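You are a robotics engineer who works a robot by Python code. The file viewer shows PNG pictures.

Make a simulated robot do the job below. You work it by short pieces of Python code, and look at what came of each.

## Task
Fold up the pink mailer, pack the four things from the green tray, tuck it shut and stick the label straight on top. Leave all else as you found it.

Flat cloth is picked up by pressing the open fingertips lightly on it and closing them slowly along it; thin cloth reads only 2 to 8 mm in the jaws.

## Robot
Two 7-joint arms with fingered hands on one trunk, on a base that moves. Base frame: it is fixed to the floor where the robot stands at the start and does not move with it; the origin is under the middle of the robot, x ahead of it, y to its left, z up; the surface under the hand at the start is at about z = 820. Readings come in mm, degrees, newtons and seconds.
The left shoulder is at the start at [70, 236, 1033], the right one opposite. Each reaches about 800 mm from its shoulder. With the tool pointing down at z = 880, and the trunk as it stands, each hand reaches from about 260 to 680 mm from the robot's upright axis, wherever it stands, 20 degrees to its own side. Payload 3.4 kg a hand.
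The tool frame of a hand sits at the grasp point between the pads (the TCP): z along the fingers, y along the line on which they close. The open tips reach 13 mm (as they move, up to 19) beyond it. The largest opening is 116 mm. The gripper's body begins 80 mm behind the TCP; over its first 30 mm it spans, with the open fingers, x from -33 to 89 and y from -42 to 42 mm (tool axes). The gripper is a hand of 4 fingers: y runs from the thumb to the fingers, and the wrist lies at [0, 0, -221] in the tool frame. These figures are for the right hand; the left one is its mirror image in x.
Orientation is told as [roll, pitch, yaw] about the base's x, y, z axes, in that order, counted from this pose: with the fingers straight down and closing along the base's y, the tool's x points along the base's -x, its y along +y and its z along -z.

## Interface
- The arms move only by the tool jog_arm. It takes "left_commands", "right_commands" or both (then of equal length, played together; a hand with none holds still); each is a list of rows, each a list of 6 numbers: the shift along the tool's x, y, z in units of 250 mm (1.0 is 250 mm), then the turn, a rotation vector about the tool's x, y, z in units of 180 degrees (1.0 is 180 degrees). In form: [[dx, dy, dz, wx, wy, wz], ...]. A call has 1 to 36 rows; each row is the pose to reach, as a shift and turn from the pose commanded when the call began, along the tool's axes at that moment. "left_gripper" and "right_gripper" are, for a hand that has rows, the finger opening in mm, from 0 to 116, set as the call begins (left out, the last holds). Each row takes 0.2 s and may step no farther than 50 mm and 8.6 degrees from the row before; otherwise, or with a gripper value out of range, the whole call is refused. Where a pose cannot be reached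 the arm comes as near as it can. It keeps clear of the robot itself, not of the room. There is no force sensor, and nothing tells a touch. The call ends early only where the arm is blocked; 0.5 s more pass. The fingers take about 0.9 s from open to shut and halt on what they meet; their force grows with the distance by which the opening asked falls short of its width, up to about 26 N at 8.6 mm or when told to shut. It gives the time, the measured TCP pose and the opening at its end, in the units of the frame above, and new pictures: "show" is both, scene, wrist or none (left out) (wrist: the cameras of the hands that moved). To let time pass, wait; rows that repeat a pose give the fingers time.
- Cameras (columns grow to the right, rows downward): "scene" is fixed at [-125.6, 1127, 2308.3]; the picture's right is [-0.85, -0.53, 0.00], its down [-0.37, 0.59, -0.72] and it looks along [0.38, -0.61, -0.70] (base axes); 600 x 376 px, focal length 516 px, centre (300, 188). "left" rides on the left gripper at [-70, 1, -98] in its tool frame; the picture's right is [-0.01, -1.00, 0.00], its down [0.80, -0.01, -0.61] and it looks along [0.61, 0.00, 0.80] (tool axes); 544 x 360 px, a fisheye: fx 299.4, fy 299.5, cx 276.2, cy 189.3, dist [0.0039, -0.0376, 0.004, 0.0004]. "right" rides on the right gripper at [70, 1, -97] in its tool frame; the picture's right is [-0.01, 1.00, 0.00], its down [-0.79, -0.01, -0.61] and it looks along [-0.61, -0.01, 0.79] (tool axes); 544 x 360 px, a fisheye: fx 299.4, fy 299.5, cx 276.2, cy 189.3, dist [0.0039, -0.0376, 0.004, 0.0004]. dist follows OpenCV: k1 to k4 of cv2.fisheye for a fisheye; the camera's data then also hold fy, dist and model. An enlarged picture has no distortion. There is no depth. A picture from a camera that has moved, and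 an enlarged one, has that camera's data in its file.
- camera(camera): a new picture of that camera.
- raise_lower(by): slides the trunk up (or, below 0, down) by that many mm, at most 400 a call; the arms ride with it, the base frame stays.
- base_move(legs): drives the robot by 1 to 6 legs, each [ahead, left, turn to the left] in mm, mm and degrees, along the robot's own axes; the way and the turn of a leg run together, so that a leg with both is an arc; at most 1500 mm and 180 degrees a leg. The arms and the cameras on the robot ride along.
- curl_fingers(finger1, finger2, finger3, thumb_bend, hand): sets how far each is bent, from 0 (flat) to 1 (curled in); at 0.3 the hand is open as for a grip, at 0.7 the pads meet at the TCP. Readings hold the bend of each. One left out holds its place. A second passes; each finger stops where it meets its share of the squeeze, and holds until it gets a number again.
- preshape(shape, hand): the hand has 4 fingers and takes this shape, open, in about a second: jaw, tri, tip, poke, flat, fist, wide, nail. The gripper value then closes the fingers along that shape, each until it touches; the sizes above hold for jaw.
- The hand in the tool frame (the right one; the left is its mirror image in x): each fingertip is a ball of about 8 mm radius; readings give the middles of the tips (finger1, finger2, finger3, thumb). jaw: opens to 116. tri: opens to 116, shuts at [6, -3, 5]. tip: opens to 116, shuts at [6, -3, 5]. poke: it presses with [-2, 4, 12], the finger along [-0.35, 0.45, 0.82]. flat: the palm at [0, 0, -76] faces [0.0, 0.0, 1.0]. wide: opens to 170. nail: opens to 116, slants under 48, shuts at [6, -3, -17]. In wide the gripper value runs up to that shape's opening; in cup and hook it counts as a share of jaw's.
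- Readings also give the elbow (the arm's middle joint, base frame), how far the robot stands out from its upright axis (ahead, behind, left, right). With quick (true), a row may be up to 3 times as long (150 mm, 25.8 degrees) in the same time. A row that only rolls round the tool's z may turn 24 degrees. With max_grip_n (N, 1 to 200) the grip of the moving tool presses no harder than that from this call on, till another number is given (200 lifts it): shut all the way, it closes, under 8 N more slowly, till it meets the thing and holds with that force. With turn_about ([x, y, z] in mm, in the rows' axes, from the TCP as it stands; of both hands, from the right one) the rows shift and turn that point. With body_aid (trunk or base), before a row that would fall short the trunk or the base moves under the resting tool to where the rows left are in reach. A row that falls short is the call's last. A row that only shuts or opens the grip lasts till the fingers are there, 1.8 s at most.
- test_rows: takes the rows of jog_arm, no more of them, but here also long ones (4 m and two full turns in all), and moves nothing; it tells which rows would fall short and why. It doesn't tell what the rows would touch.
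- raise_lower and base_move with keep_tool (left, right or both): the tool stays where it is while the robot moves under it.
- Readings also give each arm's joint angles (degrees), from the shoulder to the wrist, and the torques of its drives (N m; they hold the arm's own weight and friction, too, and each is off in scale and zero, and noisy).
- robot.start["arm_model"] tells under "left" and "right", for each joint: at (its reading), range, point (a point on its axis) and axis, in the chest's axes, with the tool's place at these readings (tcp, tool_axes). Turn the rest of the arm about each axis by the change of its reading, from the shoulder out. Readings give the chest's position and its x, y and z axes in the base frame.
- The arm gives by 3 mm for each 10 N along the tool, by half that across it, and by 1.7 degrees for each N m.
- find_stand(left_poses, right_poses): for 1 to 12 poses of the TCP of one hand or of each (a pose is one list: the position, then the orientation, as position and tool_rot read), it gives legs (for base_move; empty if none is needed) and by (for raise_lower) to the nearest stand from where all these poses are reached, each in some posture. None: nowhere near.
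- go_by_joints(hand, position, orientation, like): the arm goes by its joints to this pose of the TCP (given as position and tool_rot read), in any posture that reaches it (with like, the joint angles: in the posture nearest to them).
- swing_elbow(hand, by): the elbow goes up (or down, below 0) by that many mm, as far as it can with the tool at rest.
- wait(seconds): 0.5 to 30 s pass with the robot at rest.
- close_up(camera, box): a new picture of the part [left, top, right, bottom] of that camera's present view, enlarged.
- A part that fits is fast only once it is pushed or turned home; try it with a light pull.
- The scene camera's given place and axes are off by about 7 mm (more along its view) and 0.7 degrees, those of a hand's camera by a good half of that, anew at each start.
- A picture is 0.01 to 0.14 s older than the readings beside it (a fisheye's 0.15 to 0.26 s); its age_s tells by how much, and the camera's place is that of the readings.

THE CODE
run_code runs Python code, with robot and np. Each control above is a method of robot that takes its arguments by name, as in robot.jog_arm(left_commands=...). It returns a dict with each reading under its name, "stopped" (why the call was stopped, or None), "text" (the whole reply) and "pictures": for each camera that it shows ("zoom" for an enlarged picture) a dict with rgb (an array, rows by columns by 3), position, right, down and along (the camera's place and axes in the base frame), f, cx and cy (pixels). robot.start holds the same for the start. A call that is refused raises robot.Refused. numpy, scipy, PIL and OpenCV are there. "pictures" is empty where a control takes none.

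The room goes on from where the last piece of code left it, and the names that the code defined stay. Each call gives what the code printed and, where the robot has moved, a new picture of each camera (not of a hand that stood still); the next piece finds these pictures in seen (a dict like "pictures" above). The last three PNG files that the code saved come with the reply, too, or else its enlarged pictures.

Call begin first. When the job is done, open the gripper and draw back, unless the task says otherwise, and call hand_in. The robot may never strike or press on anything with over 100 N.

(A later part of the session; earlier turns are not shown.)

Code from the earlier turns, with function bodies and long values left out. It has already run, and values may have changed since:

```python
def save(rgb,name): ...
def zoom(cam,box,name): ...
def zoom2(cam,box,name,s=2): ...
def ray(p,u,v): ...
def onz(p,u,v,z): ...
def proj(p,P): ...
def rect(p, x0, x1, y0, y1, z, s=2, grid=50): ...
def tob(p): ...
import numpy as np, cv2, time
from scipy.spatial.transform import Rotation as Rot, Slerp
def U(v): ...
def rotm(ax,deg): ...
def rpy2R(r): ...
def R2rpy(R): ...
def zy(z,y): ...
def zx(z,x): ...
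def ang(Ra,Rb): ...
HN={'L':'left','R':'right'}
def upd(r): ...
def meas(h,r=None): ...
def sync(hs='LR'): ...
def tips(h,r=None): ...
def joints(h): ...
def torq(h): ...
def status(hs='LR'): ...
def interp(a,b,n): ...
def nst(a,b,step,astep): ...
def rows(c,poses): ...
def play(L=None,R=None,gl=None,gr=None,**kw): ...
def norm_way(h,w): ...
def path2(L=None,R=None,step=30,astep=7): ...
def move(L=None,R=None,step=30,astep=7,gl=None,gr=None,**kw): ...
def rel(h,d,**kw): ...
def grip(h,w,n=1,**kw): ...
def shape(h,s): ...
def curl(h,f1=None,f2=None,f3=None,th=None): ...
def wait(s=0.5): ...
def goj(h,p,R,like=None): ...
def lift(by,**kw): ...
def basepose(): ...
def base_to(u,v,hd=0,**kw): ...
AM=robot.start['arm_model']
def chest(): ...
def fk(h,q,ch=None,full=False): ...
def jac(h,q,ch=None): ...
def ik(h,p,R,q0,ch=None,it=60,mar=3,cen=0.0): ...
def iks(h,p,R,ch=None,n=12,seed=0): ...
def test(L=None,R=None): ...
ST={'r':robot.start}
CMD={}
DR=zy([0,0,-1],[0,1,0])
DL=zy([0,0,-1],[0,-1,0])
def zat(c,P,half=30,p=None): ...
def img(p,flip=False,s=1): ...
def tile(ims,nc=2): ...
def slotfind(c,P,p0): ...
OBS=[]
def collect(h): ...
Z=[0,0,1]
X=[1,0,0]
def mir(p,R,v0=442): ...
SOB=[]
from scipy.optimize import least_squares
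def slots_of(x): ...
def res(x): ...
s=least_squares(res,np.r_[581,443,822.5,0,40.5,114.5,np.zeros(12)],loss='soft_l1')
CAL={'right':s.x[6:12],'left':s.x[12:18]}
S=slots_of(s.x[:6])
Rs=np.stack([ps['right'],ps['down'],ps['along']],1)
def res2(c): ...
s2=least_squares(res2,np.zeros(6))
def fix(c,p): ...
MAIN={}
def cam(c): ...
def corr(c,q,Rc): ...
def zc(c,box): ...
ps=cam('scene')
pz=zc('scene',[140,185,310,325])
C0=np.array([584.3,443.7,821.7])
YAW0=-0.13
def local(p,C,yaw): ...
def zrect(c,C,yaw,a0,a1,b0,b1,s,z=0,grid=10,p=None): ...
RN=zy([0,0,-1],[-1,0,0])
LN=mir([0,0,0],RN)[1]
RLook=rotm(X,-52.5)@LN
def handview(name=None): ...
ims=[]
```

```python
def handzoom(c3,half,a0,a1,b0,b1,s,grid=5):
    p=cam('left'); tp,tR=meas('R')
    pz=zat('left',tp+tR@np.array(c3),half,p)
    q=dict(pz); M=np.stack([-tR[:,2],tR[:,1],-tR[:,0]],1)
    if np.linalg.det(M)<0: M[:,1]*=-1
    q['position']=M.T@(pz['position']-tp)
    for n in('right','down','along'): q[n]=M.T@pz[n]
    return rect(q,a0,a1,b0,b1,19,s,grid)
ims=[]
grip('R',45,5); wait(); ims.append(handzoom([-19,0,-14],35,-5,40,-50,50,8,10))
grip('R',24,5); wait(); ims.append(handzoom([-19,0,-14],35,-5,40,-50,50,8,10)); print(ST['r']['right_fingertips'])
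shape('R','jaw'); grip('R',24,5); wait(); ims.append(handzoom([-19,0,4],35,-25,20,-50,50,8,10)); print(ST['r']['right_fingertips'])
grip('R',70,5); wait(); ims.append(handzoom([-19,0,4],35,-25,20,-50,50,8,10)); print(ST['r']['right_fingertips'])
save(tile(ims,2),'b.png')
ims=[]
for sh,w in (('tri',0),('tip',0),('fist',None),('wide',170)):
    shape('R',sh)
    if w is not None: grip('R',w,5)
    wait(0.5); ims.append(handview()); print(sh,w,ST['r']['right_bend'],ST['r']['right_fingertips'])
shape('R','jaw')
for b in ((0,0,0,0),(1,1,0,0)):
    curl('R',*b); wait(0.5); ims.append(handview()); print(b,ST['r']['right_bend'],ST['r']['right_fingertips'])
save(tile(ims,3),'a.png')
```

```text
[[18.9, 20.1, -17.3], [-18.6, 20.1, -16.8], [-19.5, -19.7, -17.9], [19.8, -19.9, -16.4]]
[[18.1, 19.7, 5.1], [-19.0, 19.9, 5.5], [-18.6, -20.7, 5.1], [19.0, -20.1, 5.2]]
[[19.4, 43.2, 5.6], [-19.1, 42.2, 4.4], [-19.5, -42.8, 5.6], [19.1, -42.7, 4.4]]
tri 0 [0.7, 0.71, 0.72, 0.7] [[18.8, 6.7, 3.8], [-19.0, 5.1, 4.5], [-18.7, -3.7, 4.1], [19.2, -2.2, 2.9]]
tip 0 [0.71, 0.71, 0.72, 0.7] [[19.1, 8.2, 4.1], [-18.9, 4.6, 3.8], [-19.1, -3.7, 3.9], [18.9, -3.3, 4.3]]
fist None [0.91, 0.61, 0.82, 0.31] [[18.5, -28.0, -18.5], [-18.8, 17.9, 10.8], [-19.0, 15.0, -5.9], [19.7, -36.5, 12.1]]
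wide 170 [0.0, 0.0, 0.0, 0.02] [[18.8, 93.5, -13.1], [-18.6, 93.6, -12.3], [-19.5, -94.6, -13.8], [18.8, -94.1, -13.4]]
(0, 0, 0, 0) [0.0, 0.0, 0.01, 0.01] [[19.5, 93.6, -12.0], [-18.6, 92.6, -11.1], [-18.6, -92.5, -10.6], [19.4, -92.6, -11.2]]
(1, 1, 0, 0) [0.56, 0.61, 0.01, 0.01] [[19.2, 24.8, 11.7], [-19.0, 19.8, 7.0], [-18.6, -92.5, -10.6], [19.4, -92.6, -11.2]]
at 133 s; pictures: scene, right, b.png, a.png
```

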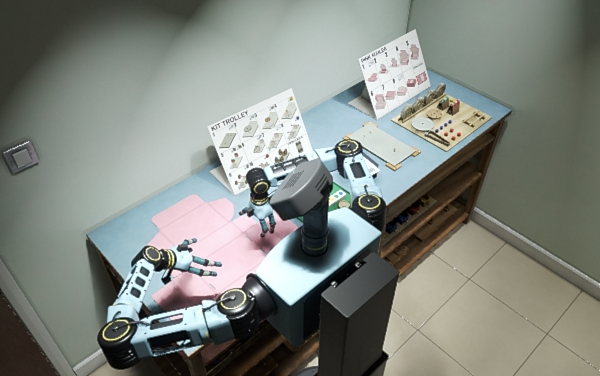

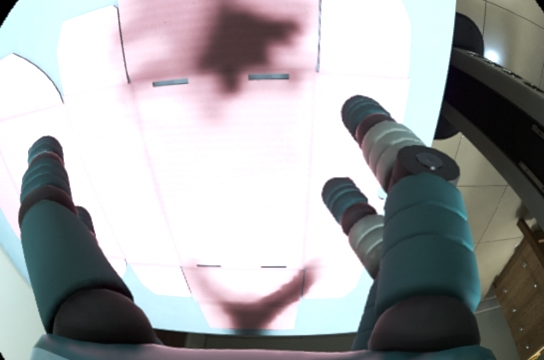

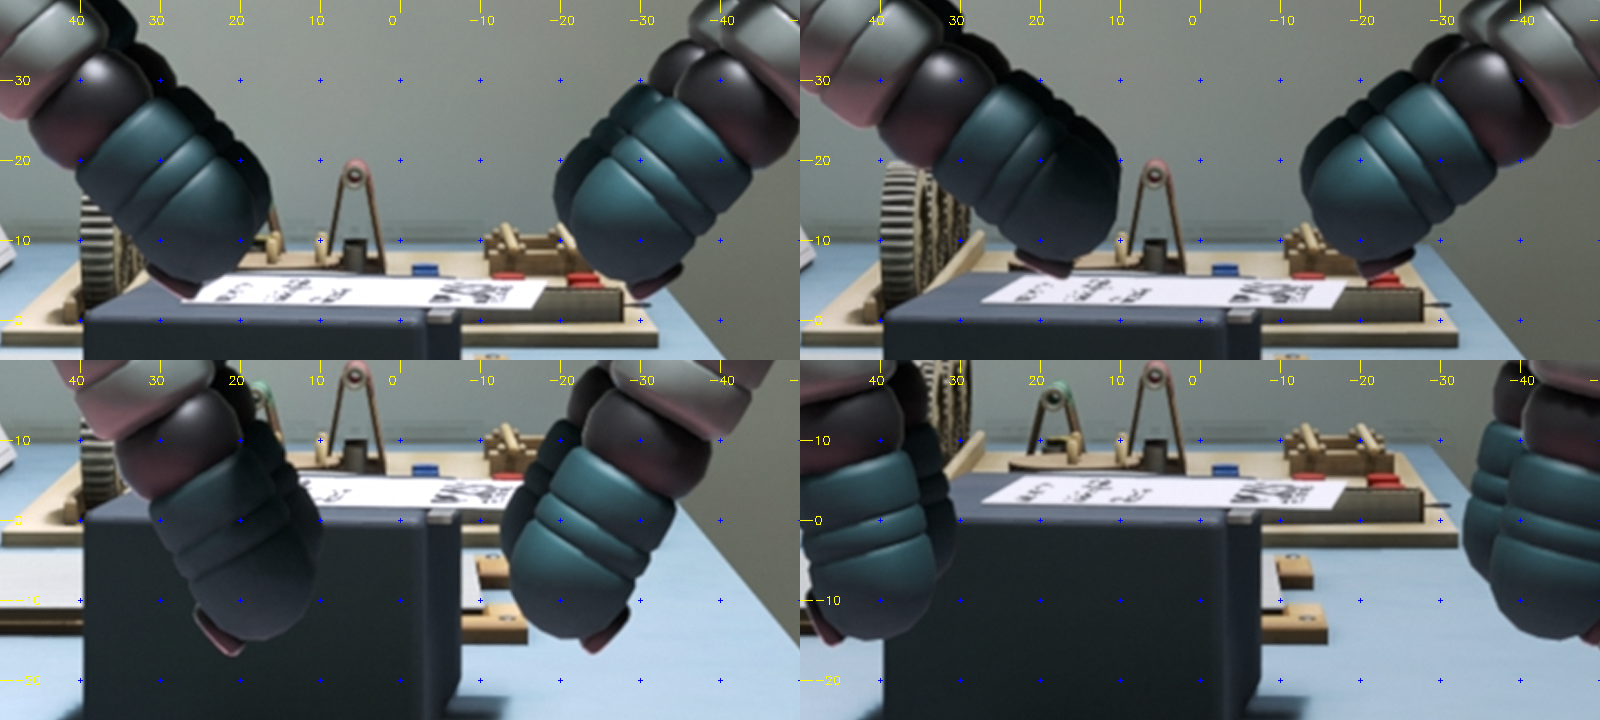

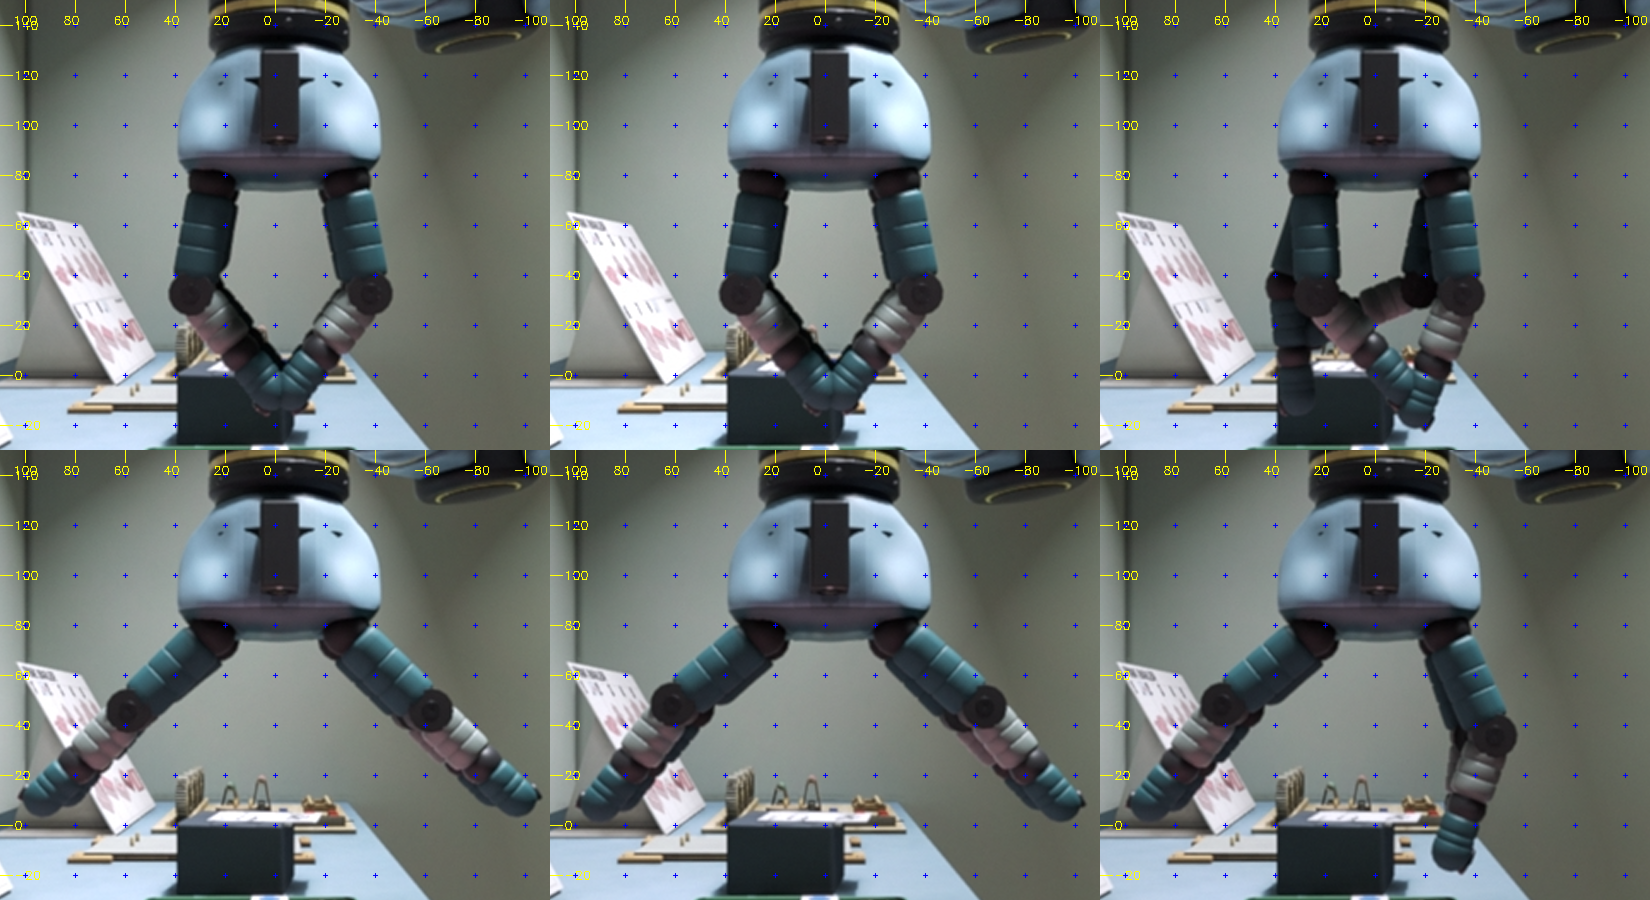

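```python
lib2=r'''
X=np.array([1.,0,0]);Y=np.array([0,1.,0]);Z=np.array([0,0,1.])
def hinge(T,p,ax,deg):
    R,t=T; Ri=rotm(ax,deg); p=np.array(p,float); return (R@Ri, t+R@(p-Ri@p))
def panels(bx=None):
    bx=bx or BOX; g=lambda k:bx.get(k,0.)
    T0=(rotm(Z,bx['yaw']),np.array([bx['u'],bx['v'],bx.get('z',820.8)])); P={}
    P['base']=(T0,[(-76.5,-120.5),(76.5,-120.5),(76.5,120.5),(-76.5,120.5)])
    TF=hinge(T0,[-76.5,0,0],Y,g('F')); TB=hinge(T0,[76.5,0,0],-Y,g('B'))
    P['F']=(TF,[(-76.5,-118),(-159,-118),(-159,-11),(-151,-7),(-149,0),(-151,7),(-159,11),(-159,118),(-76.5,118)])
    P['B']=(TB,[(76.5,-118),(158,-118),(158,118),(76.5,118)])
    TL=hinge(TB,[158,0,0],-Y,g('lid')); P['lid']=(TL,[(158,-110),(308,-110),(308,110),(158,110)])
    TT=hinge(TL,[308,0,0],-Y,g('tuck')); P['tuck']=(TT,[(308,-105),(363,-105),(377,-99),(383,-85),(383,85),(377,99),(363,105),(308,105)])
    for n,s in(('l',1),('r',-1)):
        ear=[(80,118),(80,186),(84,190),(140,190),(153,165),(156,118)]
        P['eF'+n]=(hinge(TF,[0,118*s,0],X*s,g('eF'+n)),[(-a,b*s) for a,b in ear])
        P['eB'+n]=(hinge(TB,[0,118*s,0],X*s,g('eB'+n)),[(a,b*s) for a,b in ear])
        P['d'+n]=(hinge(TL,[0,110*s,0],X*s,g('d'+n)),[(a,b*s) for a,b in[(161,110),(162,121),(168,134),(180,150),(200,167),(224,182),(276,182),(301,110)]])
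        TS=hinge(T0,[0,120.5*s,0],X*s,g('S'+n)); P['S'+n]=(TS,[(a,b*s) for a,b in[(-78,120.5),(78,120.5),(78,202.5),(-78,202.5)]])
        TM=hinge(TS,[0,202.5*s,0],X*s,g('M'+n)); P['M'+n]=(TM,[(a,b*s) for a,b in[(-74,202.5),(74,202.5),(74,208.5),(-74,208.5)]])
        TI=hinge(TM,[0,208.5*s,0],X*s,g('I'+n)); P['I'+n]=(TI,[(a,b*s) for a,b in[(-74,208.5),(74,208.5),(71,288),(56,288),(54,291),(27,291),(25,288),(-25,288),(-27,291),(-54,291),(-56,288),(-71,288)]])
    return P
def pp(name,a,b,n=0,bx=None):
    (R,t),_=panels(bx)[name]; return R@np.array([a,b,n],float)+t
def polys(bx=None):
    return {k:np.array([[a,b,0] for a,b in pl],float)@T[0].T+T[1] for k,(T,pl) in panels(bx).items()}
def W(a,b,z=0,bx=None):
    bx=bx or BOX; return np.array([bx['u'],bx['v'],820.])+rotm(Z,bx['yaw'])@np.array([a,b,z],float)
def overlay(p,bx=None,s=2,flip=False,col=(0,160,0),only=None,pts=None):
    im=img(p,False,s)
    for k,Q in polys(bx).items():
        if only and k not in only: continue
        D=np.concatenate([np.linspace(Q[i],Q[(i+1)%len(Q)],12) for i in range(len(Q))])
        uv=(proj(p,D)+0.5)*s-0.5
        ok=(np.abs(uv).max(1)<5000)&((D-p['position'])@p['along']>5)
        for i in range(len(D)-1):
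            if ok[i] and ok[i+1]: cv2.line(im,tuple(np.round(uv[i]*16).astype(int)),tuple(np.round(uv[i+1]*16).astype(int)),col,1,cv2.LINE_AA,4)
    if pts is not None:
        for q in proj(p,np.array(pts,float).reshape(-1,3)): cv2.drawMarker(im,tuple(np.round((q+0.5)*s-0.5).astype(int)),(255,0,0),cv2.MARKER_CROSS,9,1)
    return np.ascontiguousarray(im[::-1,::-1]) if flip else im
def knuckle(t):
    s=1 if t[3]>0 else -1
    b=np.array([26.,-78.5]); d=np.array([t[1]*s,t[2]])-b; L=min(np.linalg.norm(d),94.9)
    al=np.arccos((47**2+L*L-48**2)/(2*47*L)); a0=np.arctan2(d[0],d[1])
    k=b+47*np.array([np.sin(a0+al),np.cos(a0+al)]); return np.array([t[0],s*26,-78.5]),np.array([t[0],s*k[0],k[1]])
def jawtips(h,w):
    y=w/2+8; m=1 if h=='R' else -1
    return np.array([[19*m,y,5],[-19*m,y,5],[-19*m,-y,5],[19*m,-y,5]],float)
def handspheres(h,p,R,ft=None):
    ft=np.array(ST['r'][HN[h]+'_fingertips']) if ft is None else (jawtips(h,ft) if np.isscalar(ft) else np.array(ft)); S=[];N=[]; m=1 if h=='R' else -1
    for i,t in enumerate(ft):
        b,k=knuckle(list(t)+[1 if i<2 else -1])
        for f in np.linspace(0,1,6): S.append(list(t+(k-t)*f)+[8+f]); N.append('tip%d'%i if f==0 else 'dist%d'%i)
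        for f in np.linspace(0.2,1,5): S.append(list(k+(b-k)*f)+[10.5]); N.append('prox%d'%i)
    for x in(-15,0,15):
        for y in(-24,0,24):
            for z in(-96,-112): S.append([x,y,z,18]); N.append('body')
    for x in(45,60,74):
        for y in(-8,8): S.append([x*m,y,-106,16]); N.append('cam')
    for z in(-140,-165,-190): S.append([0,0,z,34]); N.append('neck')
    S.append([0,0,-221,55]); N.append('wrist')
    S=np.array(S,float); return S[:,:3]@R.T+p,S[:,3],N
def pdist(Pts,T,pl):
    q=(Pts-T[1])@T[0]; c=np.array(pl,float); A=c; Bb=np.roll(c,-1,0); d=Bb-A
    w=q[:,None,:2]-A[None]; t=np.clip((w*d).sum(-1)/(d*d).sum(-1),0,1); e=np.linalg.norm(w-t[...,None]*d,axis=-1).min(1)
    y=q[:,1:2]; cr=((A[:,1]>y)!=(Bb[:,1]>y))&(q[:,0:1]<A[:,0]+(y-A[:,1])*d[:,0]/(d[:,1]+1e-12))
    e[cr.sum(1)%2==1]=0
    return np.hypot(e,q[:,2])-1
def clear(h,p,R,ft=None,bx=None,thr=8):
    S,r,N=handspheres(h,np.array(p,float),R,ft); out=[]
    for k,(T,pl) in panels(bx).items():
        d=pdist(S,T,pl)-r; i=d.argmin()
        if d[i]<thr: out.append('%s-%s %.0f'%(k,N[i],d[i]))
    d=S[:,2]-r-820; i=d.argmin()
    if d[i]<thr: out.append('table-%s %.0f'%(N[i],d[i]))
    return out
def hh(pl,pr,fl=None,fr=None):
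    a,ra,na=handspheres('L',np.array(pl[0],float),pl[1],fl); b,rb,nb=handspheres('R',np.array(pr[0],float),pr[1],fr)
    d=np.linalg.norm(a[:,None]-b[None],axis=-1)-ra[:,None]-rb[None]; i,j=np.unravel_index(d.argmin(),d.shape); return round(d[i,j]),na[i],nb[j]
def force(h,t0):
    P,R,J=jac(h,joints(h)); J=J.copy(); J[:3]/=1000
    return np.linalg.lstsq(J[:3].T,torq(h)-t0,rcond=None)[0]
def probe(h,d,n,lim=1.5,verbose=True):
    d=np.array(d,float); e0=meas(h)[0]-CMD[h][0]; t0=torq(h); f0=np.array(ST['r'][HN[h]+'_fingertips'])
    for k in range(n):
        rel(h,d); p=meas(h)[0]; e=p-CMD[h][0]-e0; df=np.array(ST['r'][HN[h]+'_fingertips'])-f0
        if verbose: print(k,'cmd',CMD[h][0].round(1),'p',p.round(1),'e',e.round(1),'F',force(h,t0).round(1),'df',df[:,1].round(1),df[:,2].round(1))
        if -e@U(d)>lim: return True
    return False
'''
open('lib2.py','w').write(lib2); exec(lib2)
BOX=dict(u=584.3,v=443.7,yaw=-0.13)
print(ST['r']['right_bend']); wait(1); print(ST['r']['right_bend'],ST['r']['right_fingertips'])
shape('R','jaw'); grip('R',40,4)
move(R=([480,300,1000],RN),L=([590,560,1000],DL),step=40,gl=50)
move(L=(W(25,60,30),DL)); wait(); status()
probe('L',[0,0,-2],5,9); probe('L',[0,0,-1],12,2.5)
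```

```text
[0.56, 0.61, 0.01, 0.01]
[0.78, 0.85, 0.01, 0.01] [[19.0, -9.1, -0.1], [-19.1, -16.0, -12.1], [-18.6, -92.5, -10.6], [19.4, -92.6, -11.2]]
L p [610.4 501.1 845.4] err [ 0.9 -2.6 -4.6] aerr 0.1 z [ 0.  0. -1.] y [ 0. -1.  0.] w 50.6 q [  86.   11. -116.   71.   95.  -64.  -30.]
R p [480.7 299.2 996.7] err [ 0.7 -0.8 -3.3] aerr 0.3 z [-0. -0. -1.] y [-1.  0.  0.] w 38.5 q [  89.   53.  -91.  126.   88.  -89. -108.]
0 cmd [609.4 503.6 848. ] p [612.8 502.2 843.9] e [2.4 1.2 0.5] F [ 0.7 -1.2 -1.7] df [0. 0. 0. 0.] [0. 0. 0. 0.]
1 cmd [609.4 503.6 846. ] p [611.4 503.1 844.4] e [1. 2. 3.] F [-0.4  0.9 -0.5] df [0. 0. 0. 0.] [0. 0. 0. 0.]
2 cmd [609.4 503.6 844. ] p [610.2 503.8 841.3] e [-0.2  2.7  1.9] F [ 0.8 -1.4 -2. ] df [0. 0. 0. 0.] [0. 0. 0. 0.]
3 cmd [609.4 503.6 842. ] p [609.8 503.7 839.6] e [-0.6  2.6  2.2] F [ 0.8 -1.2 -2. ] df [0. 0. 0. 0.] [0. 0. 0. 0.]
4 cmd [609.4 503.6 840. ] p [610.2 504.2 836.5] e [-0.1  3.2  1.1] F [ 0.7 -1.1 -1.9] df [0. 0. 0. 0.] [0. 0. 0. 0.]
0 cmd [609.4 503.6 839. ] p [610.6 504.3 836. ] e [0.4 0.1 0.5] F [-0.  -0.2 -0. ] df [0. 0. 0. 0.] [0. 0. 0. 0.]
1 cmd [609.4 503.6 838. ] p [608.8 502.7 837.1] e [-1.4 -1.5  2.6] F [ 0.5 -0.2 -1.1] df [0. 0. 0. 0.] [0. 0. 0. 0.]
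at 147 s; pictures: scene, right, left
```

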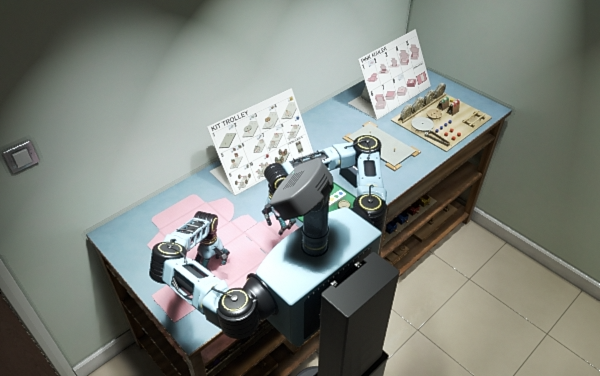

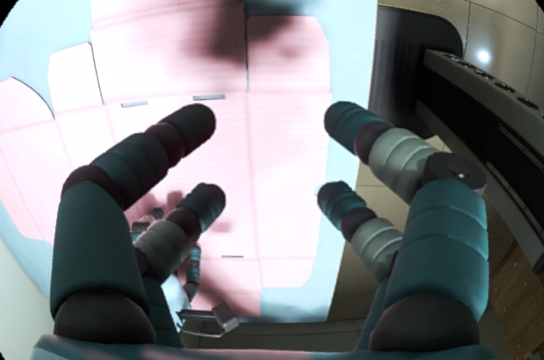

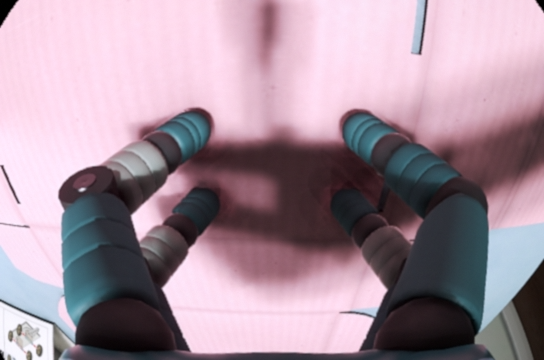

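```python
for k in range(3):
    wait(0.5); print(meas('L')[0].round(1),CMD['L'][0].round(1))
probe('L',[0,0,-1],8,9)
for k in range(3):
    wait(1); print(meas('L')[0].round(1),CMD['L'][0].round(1),torq('L'))
print(ST['r']['text'])
save(overlay(cam('left'),flip=True,pts=tips('L')),'a.png')
```

```text
[608.8 502.7 837.1] [609.4 503.6 838. ]
[608.9 502.7 837.1] [609.4 503.6 838. ]
[609.1 503.  837.5] [609.4 503.6 838. ]
0 cmd [609.4 503.6 837. ] p [609.2 502.8 837.3] e [ 0.1 -0.2  0.8] F [ 1.8 -0.7 -5.6] df [0. 0. 0. 0.] [0. 0. 0. 0.]
1 cmd [609.4 503.6 836. ] p [609.2 502.4 837.2] e [ 0.1 -0.6  1.7] F [ 2.8 -2.1 -5.9] df [0. 0. 0. 0.] [0. 0. 0. 0.]
2 cmd [609.4 503.6 835. ] p [609.2 502.4 836.9] e [ 0.1 -0.6  2.4] F [  3.2  -1.6 -11.6] df [-0.2  0.  -0.1  0. ] [-0.6  0.  -0.5  0. ]
3 cmd [609.4 503.6 834. ] p [609.3 502.6 837. ] e [ 0.2 -0.4  3.5] F [  3.3  -1.  -12. ] df [-0.2 -0.3 -0.1 -0.1] [-0.6 -1.4 -0.5  1.1]
4 cmd [609.4 503.6 833. ] p [609.4 502.5 837.1] e [ 0.2 -0.5  4.6] F [  3.1  -1.7 -14.8] df [-0.2 -0.3 -0.4 -0.1] [-0.6 -1.4  0.   1.1]
5 cmd [609.4 503.6 832. ] p [609.4 502.5 837.1] e [ 0.2 -0.5  5.6] F [  2.5  -3.  -21.7] df [-0.2 -0.3 -0.4 -0.1] [-0.6 -1.4  0.   1.1]
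6 cmd [609.4 503.6 831. ] p [611.2 503.8 836.5] e [2.1 0.8 6. ] F [  3.9  -0.2 -23.6] df [-0.8 -0.3 -0.4 -0.1] [-0.4 -1.4  0.   1.1]
7 cmd [609.4 503.6 830. ] p [611.2 503.6 836.5] e [2.  0.6 7. ] F [  2.7  -0.8 -22.4] df [-0.8  0.  -0.4 -0.1] [-0.4 -1.   0.   1.1]
[611.1 503.3 836.5] [609.4 503.6 830. ] [ 6.38  0.3   0.87 -0.32 -0.32  0.58 -0.06]
[611.2 503.7 836.6] [609.4 503.6 830. ] [ 5.99 -0.77  1.   -0.4  -0.25  0.68 -0.05]
[611.1 503.7 836.2] [609.4 503.6 830. ] [ 6.17 -0.81  0.44  0.16 -0.33  0.84 -0.08]
time: 155.0
left_position: [721.8, 325.9, 836.2]
left_tool_rot: [-0.1, -0.1, 165.0]
left_gripper_width: 50.3
left_shape: jaw
left_bend: [0.53, 0.52, 0.53, 0.53]
left_fingertips: [[-18.9, 33.0, 4.0], [18.7, 34.2, 3.8], [18.3, -33.6, 3.8], [-17.1, -33.2, 3.4]]
left_joint angles: [84.4, 10.8, -115.7, 68.8, 94.8, -63.2, -31.4]
left_joint torques: [6.17, -0.81, 0.44, 0.16, -0.33, 0.84, -0.08]
left_elbow: [616.0, 579.3, 1195.4]
right_position: [541.0, 164.2, 997.9]
right_tool_rot: [-0.1, 0.3, 74.7]
right_gripper_width: 38.5
right_shape: jaw
right_bend: [0.56, 0.56, 0.56, 0.57]
right_fingertips: [[19.0, 28.3, 5.1], [-18.6, 27.7, 5.1], [-19.6, -28.0, 4.1], [19.4, -27.8, 4.9]]
right_joint angles: [88.9, 52.8, -91.1, 125.1, 88.2, -89.0, -107.8]
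right_joint torques: [8.06, 0.09, 7.36, 1.43, -0.18, 0.02, 0.15]
right_elbow: [350.5, -70.7, 1226.7]
trunk travel left (down, up): [-739.0, 201.0]
robot x, y, heading: [220.2, 417.3, -15.3]
stands out: [558.0, 263.0, 337.0, 499.0]
chest position: [217.2, 417.2, 1230.1]
chest axes: [[0.964, -0.266, 0.0002], [0.266, 0.964, 0.0006], [-0.0004, -0.0005, 1.0]]
at 155 s; pictures: scene, a.png
```

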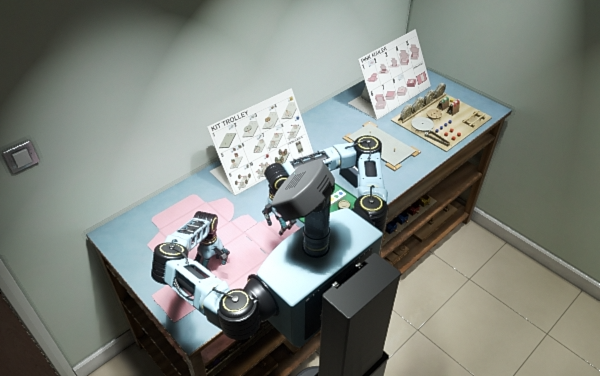

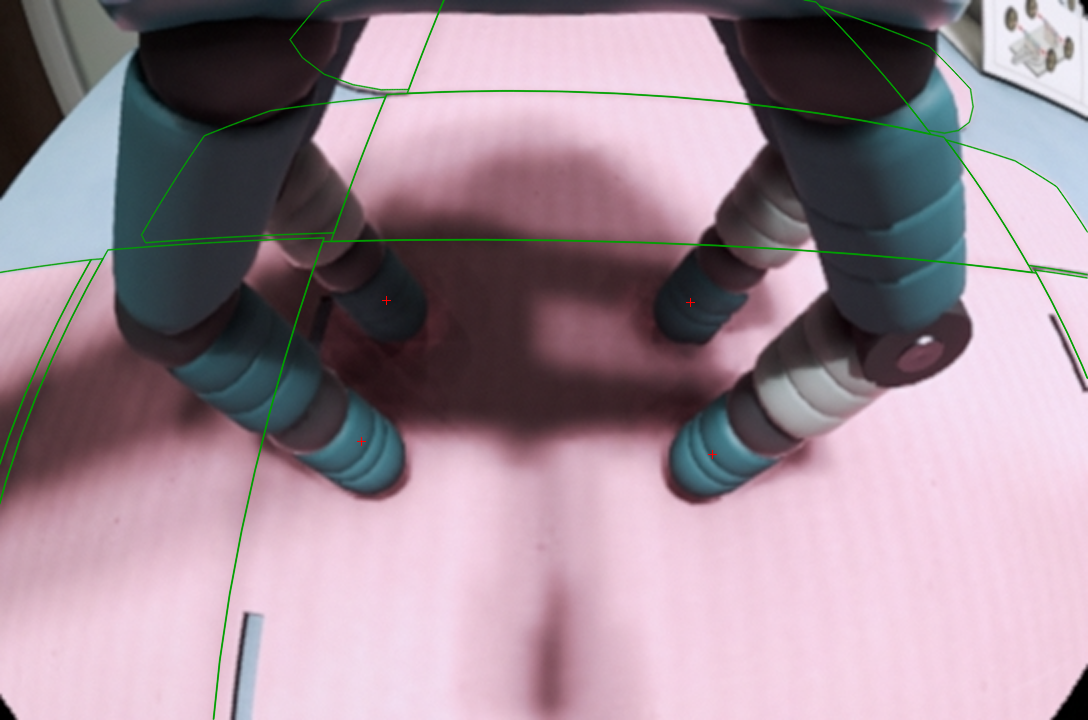

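```python
rel('L',[0,0,40])
def chest_at(u,v,hd,z): return np.array([u,v,z],float),rotm(Z,hd)
def chk(h,poses,stand=None,q0=None,show=True):
    ch=chest_at(*stand) if stand else chest(); q=joints(h) if q0 is None else np.array(q0,float); rg=np.array(AM[HN[h]]['range'])
    for p,R in poses:
        q,e,a=ik(h,np.array(p,float),R,q,ch,60,cen=0.3); _,_,pts,_=fk(h,q,ch,True)
        wc=ch[1].T@(pts[5]-ch[0])
        if show: print(h,np.round(p),'e %.0f %.0f'%(e,a),'q',q.round(0),'mar %.0f'%np.minimum(q-rg[:,0],rg[:,1]-q).min(),'d %.0f'%np.linalg.norm(pts[5]-pts[1]),'wrist/chest',wc.round(0),'elb',pts[3].round(0))
    return q
def tippose(c,R,w,side=1):
    # TCP pose that puts the middle of the tips of one side (1: +y fingers, -1: the others) at c
    return np.array(c,float)-R@np.array([0,side*(w/2+8),5.]),R
RS=rotm(Y,-32)@RN; print(RS[:,2],RS[:,1])
def arcF(th,rho,b,off=9.): return pp('F',-76.5-rho,b,-off,dict(BOX,F=th))
ps=[tippose(W(-175,-50,11),RS,40)]+[tippose(arcF(t,68,-50),RS,40) for t in (30,60,90,120,135)]
pl=(W(30,70,14),DL)
for st in ((60,380,0,1230),(40,380,0,1180)):
    print(st); chk('R',ps,st); chk('L',[pl],st)
for t,p in zip((0,30,60,90,120,135),ps): print(t,clear('R',*p,40,dict(BOX,F=t)),clear('L',*pl,50,dict(BOX,F=t)),hh(pl,p,50,40))
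```

```text
[ 0.52991926  0.         -0.8480481 ] [-0.8480481   0.         -0.52991926]
(60, 380, 0, 1230)
R [430. 394. 850.] e 0 0 q [  61.   15. -105.  113.   25.  -91.  -74.] mar 24 d 367 wrist/chest [ 253.   14. -192.] elb [ 363.   99. 1094.]
R [465. 394. 866.] e 0 0 q [  63.   16. -100.  110.   28.  -89.  -80.] mar 26 d 378 wrist/chest [ 288.   14. -176.] elb [ 367.   94. 1103.]
R [487. 394. 894.] e 0 0 q [  70.   16. -100.  110.   35.  -87.  -80.] mar 28 d 379 wrist/chest [ 310.   14. -148.] elb [ 381.   94. 1134.]
R [520. 394. 908.] e 0 0 q [ 73.  16. -99. 105.  39. -84. -84.] mar 31 d 396 wrist/chest [ 343.   14. -134.] elb [ 386.   94. 1149.]
R [555. 394. 903.] e 0 0 q [ 72.  15. -96.  98.  39. -81. -90.] mar 34 d 423 wrist/chest [ 378.   14. -139.] elb [ 384.   98. 1142.]
R [571. 394. 894.] e 0 0 q [ 69.  14. -94.  94.  37. -79. -93.] mar 36 d 437 wrist/chest [ 393.   14. -148.] elb [ 382.  102. 1133.]
L [614. 514. 834.] e 0 0 q [ 68.  21. -87.  61.  74. -76. -49.] mar 39 d 527 wrist/chest [ 554.  134. -175.] elb [ 375.  685. 1135.]
(40, 380, 0, 1180)
R [430. 394. 850.] e 0 0 q [  76.   14. -107.  116.   38.  -89.  -70.] mar 26 d 355 wrist/chest [ 273.   14. -142.] elb [ 370.  103. 1108.]
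R [465. 394. 866.] e 0 0 q [  78.   15. -103.  112.   41.  -86.  -76.] mar 29 d 370 wrist/chest [ 308.   14. -126.] elb [ 372.   97. 1118.]
R [487. 394. 894.] e 0 0 q [  83.   16. -102.  111.   47.  -84.  -79.] mar 31 d 376 wrist/chest [330.  14. -98.] elb [ 376.   96. 1144.]
R [520. 394. 908.] e 0 0 q [  85.   16. -100.  105.   50.  -82.  -84.] mar 33 d 397 wrist/chest [363.  14. -84.] elb [ 377.   95. 1150.]
R [555. 394. 903.] e 0 0 q [ 82.  15. -97.  97.  49. -80. -91.] mar 35 d 424 wrist/chest [398.  14. -89.] elb [ 376.   99. 1138.]
R [571. 394. 894.] e 0 0 q [ 79.  14. -96.  93.  47. -79. -94.] mar 36 d 438 wrist/chest [413.  14. -98.] elb [ 375.  103. 1127.]
L [614. 514. 834.] e 0 0 q [ 75.  20. -88.  58.  79. -80. -51.] mar 35 d 532 wrist/chest [ 574.  134. -125.] elb [ 366.  680. 1112.]
0 ['table-tip0 3'] ['base-tip0 -1', 'table-tip0 1'] (107, 'cam', 'dist2')
30 ['F-dist0 -0'] ['base-tip0 -1', 'table-tip0 1'] (83, 'cam', 'dist2')
60 ['F-tip0 -0'] ['base-tip0 -1', 'table-tip0 1'] (73, 'cam', 'dist2')
90 ['F-tip0 -0'] ['base-tip0 -1', 'table-tip0 1'] (64, 'prox0', 'tip2')
120 ['F-tip0 -0'] ['base-tip0 -1', 'table-tip0 1'] (46, 'prox0', 'tip2')
135 ['F-tip0 -0'] ['base-tip0 -1', 'table-tip0 1'] (41, 'prox0', 'tip2')
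at 156 s; pictures: scene, left
```

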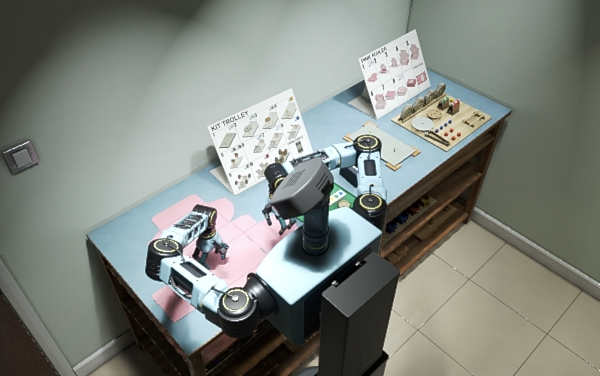

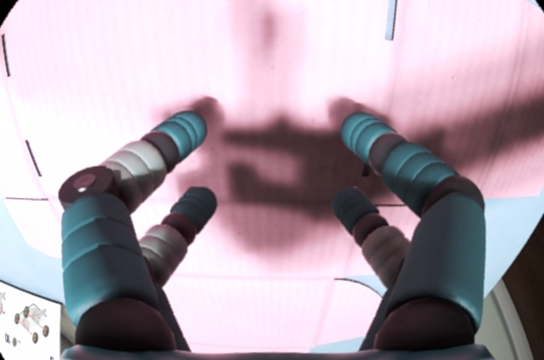

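```python
base_to(60,380); print(basepose())
move(L=(W(30,70,40),DL),R=tippose(W(-175,-50,60),RS,40)); 
move(L=(W(30,70,19),DL),R=tippose(W(-175,-50,18),RS,40),step=10); wait(1); status()
tL=torq('L')
move(L=(W(30,70,14),DL),step=3); wait(); print(force('L',tL))
probe('R',[0,0,-1.5],8,1.8); status(); print(tips('R').round(1))
p=cam('right'); save(overlay(p,pts=tips('R')),'a.png')
save(img(zat('right',tips('R')[0],35,p)),'b.png')
```

```text
(np.float64(63.216533339787304), np.float64(381.0035300525437), np.float64(-0.20000000000000107))
L p [613.9 512.1 840. ] err [-0.5 -1.6  1. ] aerr 0.1 z [ 0.  0. -1.] y [-0. -1.  0.] w 50.0 q [  84.   20. -116.   64.   98.  -63.  -46.]
R p [427.2 394.5 857.9] err [-3.1  0.4  0.8] aerr 0.1 z [ 0.53 -0.   -0.85] y [-0.85 -0.   -0.53] w 38.5 q [  73.   11. -114.  114.   32.  -87.  -64.]
[-0.38947035 -0.64414077 -4.06822091]
0 cmd [430.3 394.1 855.6] p [429.2 394.1 856.4] e [ 2.1 -0.2 -0.1] F [ 0.1  0.8 -1.3] df [0. 0. 0. 0.] [0. 0. 0. 0.]
1 cmd [430.3 394.1 854.1] p [428.8 393.9 854.3] e [ 1.8 -0.4 -0.7] F [ 0.2  0.9 -0. ] df [0. 0. 0. 0.] [0. 0. 0. 0.]
2 cmd [430.3 394.1 852.6] p [428. 394. 853.] e [ 0.9 -0.4 -0.5] F [ 0.4  0.7 -1.3] df [0. 0. 0. 0.] [0. 0. 0. 0.]
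3 cmd [430.3 394.1 851.1] p [428.4 393.6 852.6] e [ 1.3 -0.8  0.6] F [ 0.2 -0.  -1. ] df [0. 0. 0. 0.] [0. 0. 0. 0.]
4 cmd [430.3 394.1 849.6] p [428.2 393.1 849.8] e [ 1.2 -1.2 -0.7] F [-0.   0.8 -1.2] df [0. 0. 0. 0.] [0. 0. 0. 0.]
5 cmd [430.3 394.1 848.1] p [427.6 393.3 847.2] e [ 0.6 -1.1 -1.8] F [-0.1  0.3 -1. ] df [0. 0. 0. 0.] [0. 0. 0. 0.]
6 cmd [430.3 394.1 846.6] p [429.6 393.  847.1] e [ 2.6 -1.4 -0.4] F [ 0.4  0.6 -2.3] df [-1.8  0.4  0.   0. ] [ 0.1 -1.2  0.   0. ]
7 cmd [430.3 394.1 845.1] p [427.3 394.4 846.2] e [0.3 0.1 0.2] F [-0.1 -0.3 -2.7] df [-1.3 -0.7  0.   0. ] [-0.9  0.   0.   0. ]
L p [613.9 510.9 837.3] err [-0.5 -2.7  3.3] aerr 0.3 z [ 0.  0. -1.] y [-0. -1. -0.] w 50.1 q [  84.   19. -116.   63.   97.  -63.  -46.]
R p [427.3 394.4 846.2] err [-3.   0.3  1.1] aerr 0.1 z [ 0.53  0.   -0.85] y [-0.85 -0.   -0.53] w 39.0 q [  72.   10. -114.  112.   32.  -86.  -64.]
[[406.7 375.5 828.3]
 [407.1 413.  827.5]
 [453.2 414.1 857.6]
 [453.5 375.1 856.8]]
at 170 s; pictures: scene, right, left, a.png, b.png
```

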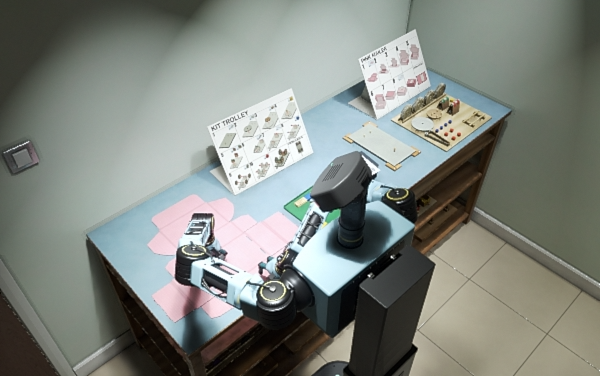

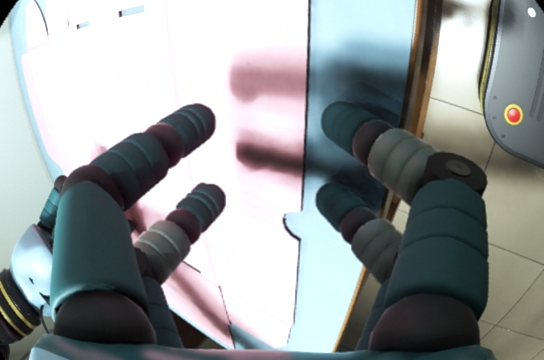

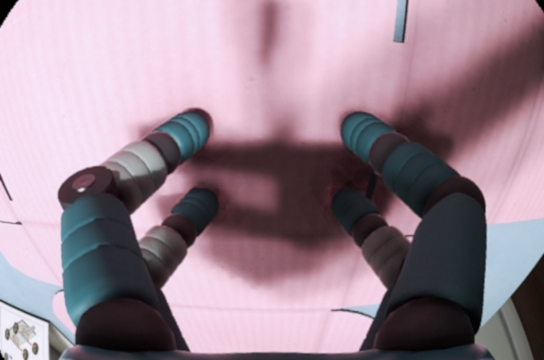

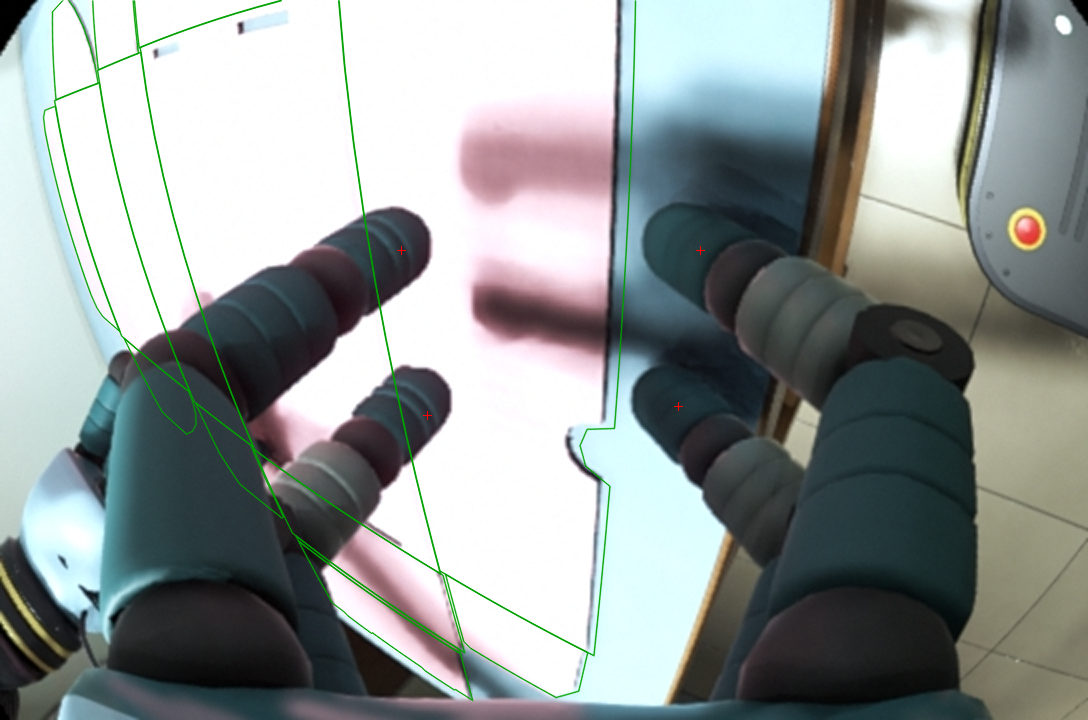

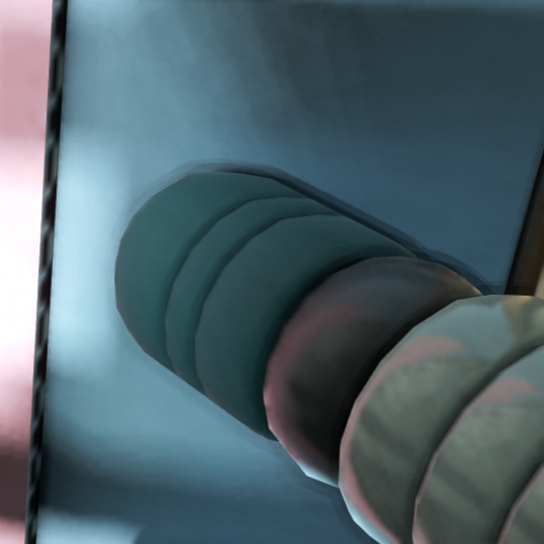

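```python
lib2=lib2.replace("(-159,-118),(-159,-11),(-151,-7),(-149,0),(-151,7),(-159,11),(-159,118)","(-156.5,-118),(-156.5,-11),(-149,-7),(-146.5,0),(-149,7),(-156.5,11),(-156.5,118)"); exec(lib2)
rel('R',[0,0,-0.7]); tR0=torq('R'); ims=[]
for k in range(6):
    rel('R',[9 if k==0 else 3.5,0,0]); print(tips('R')[:2].round(1).tolist(),(meas('R')[0]-CMD['R'][0]).round(1),force('R',tR0).round(1))
    if k>=2: ims.append(img(zat('right',tips('R')[0],60)))
    if abs(force('R',tR0)[0])>7: break
save(tile(ims),'a.png')
```

```text
[[414.1, 373.9, 829.8], [413.3, 411.9, 829.4]] [-3.2 -1.1  5.1] [ 1.  -0.2 -1.2]
[[420.1, 375.6, 829.4], [419.5, 413.3, 829.6]] [-1.9 -0.2  4.2] [ 1.2  1.6 -0.5]
[[422.6, 375.1, 828.9], [421.9, 412.8, 828.9]] [-3.  -0.7  3.6] [1.5 0.7 1.5]
[[424.7, 375.8, 828.7], [425.4, 413.6, 829.1]] [-3.   0.1  3.7] [3.4 1.4 1.1]
[[425.6, 373.9, 829.3], [429.6, 412.2, 829.4]] [-4.  -1.1  3.8] [ 4.6  1.2 -1.3]
[[431.6, 374.9, 829.5], [430.3, 413.5, 829.8]] [-5.1 -0.1  2.9] [ 3.7  2.1 -1.7]
at 175 s; pictures: scene, right, a.png
```

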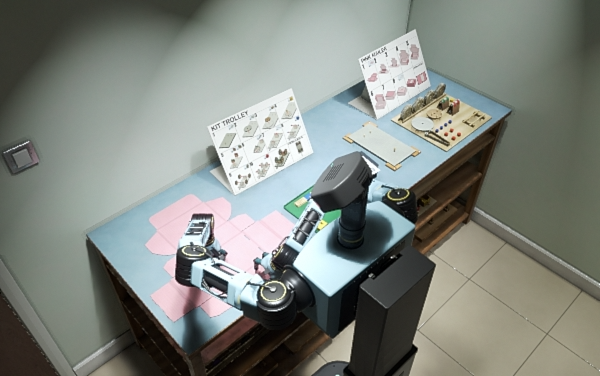

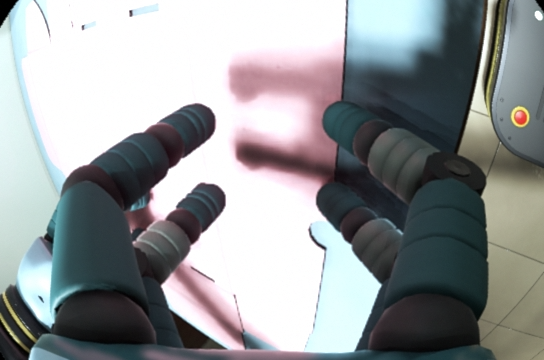

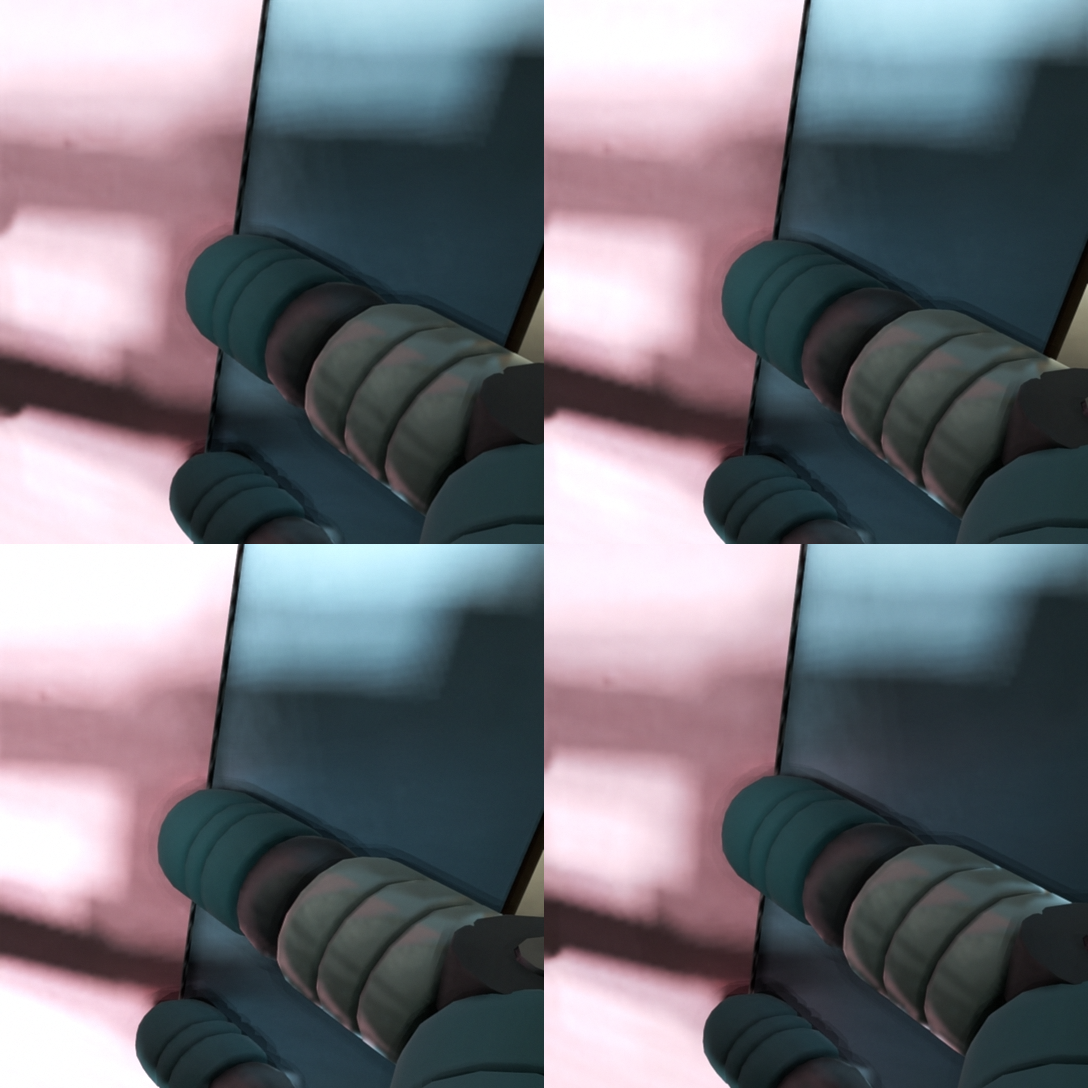

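```python
ims=[]
for k in range(4):
    rel('R',[0.3,0,4]); print(tips('R')[:2].round(1).tolist(),(meas('R')[0]-CMD['R'][0]).round(1),force('R',tR0).round(1))
    ims.append(img(zat('right',tips('R')[0],60)))
save(tile(ims),'a.png')
p=cam('scene'); save(overlay(zc('scene',[140,185,310,325])),'b.png')
save(overlay(cam('left'),flip=True),'c.png'); status()
```

```text
[[432.2, 377.0, 830.0], [431.6, 414.9, 830.1]] [-3.2  1.7  1.3] [0.2 0.6 5.6]
[[433.9, 375.3, 831.5], [432.2, 413.1, 831.4]] [-1.9  0.  -1.2] [-0.5  0.   7.3]
[[436.3, 375.4, 836.5], [435.7, 413.8, 837.1]] [-1.3  0.1 -1. ] [-1.8  0.8  6.4]
[[435.1, 374.0, 841.4], [433.8, 412.0, 842.3]] [-2.7 -1.3  0. ] [-1.8 -0.3  8.2]
L p [612.7 511.  836.4] err [-1.8 -2.6  2.4] aerr 0.2 z [ 0.  0. -1.] y [-0. -1. -0.] w 50.0 q [  84.   19. -116.   63.   98.  -63.  -46.]
R p [455.2 392.8 860.4] err [-2.7 -1.3  0. ] aerr 0.2 z [ 0.53  0.   -0.85] y [-0.85  0.   -0.53] w 38.8 q [  74.   12. -112.  111.   34.  -84.  -68.]
at 178 s; pictures: scene, right, a.png, b.png, c.png
```

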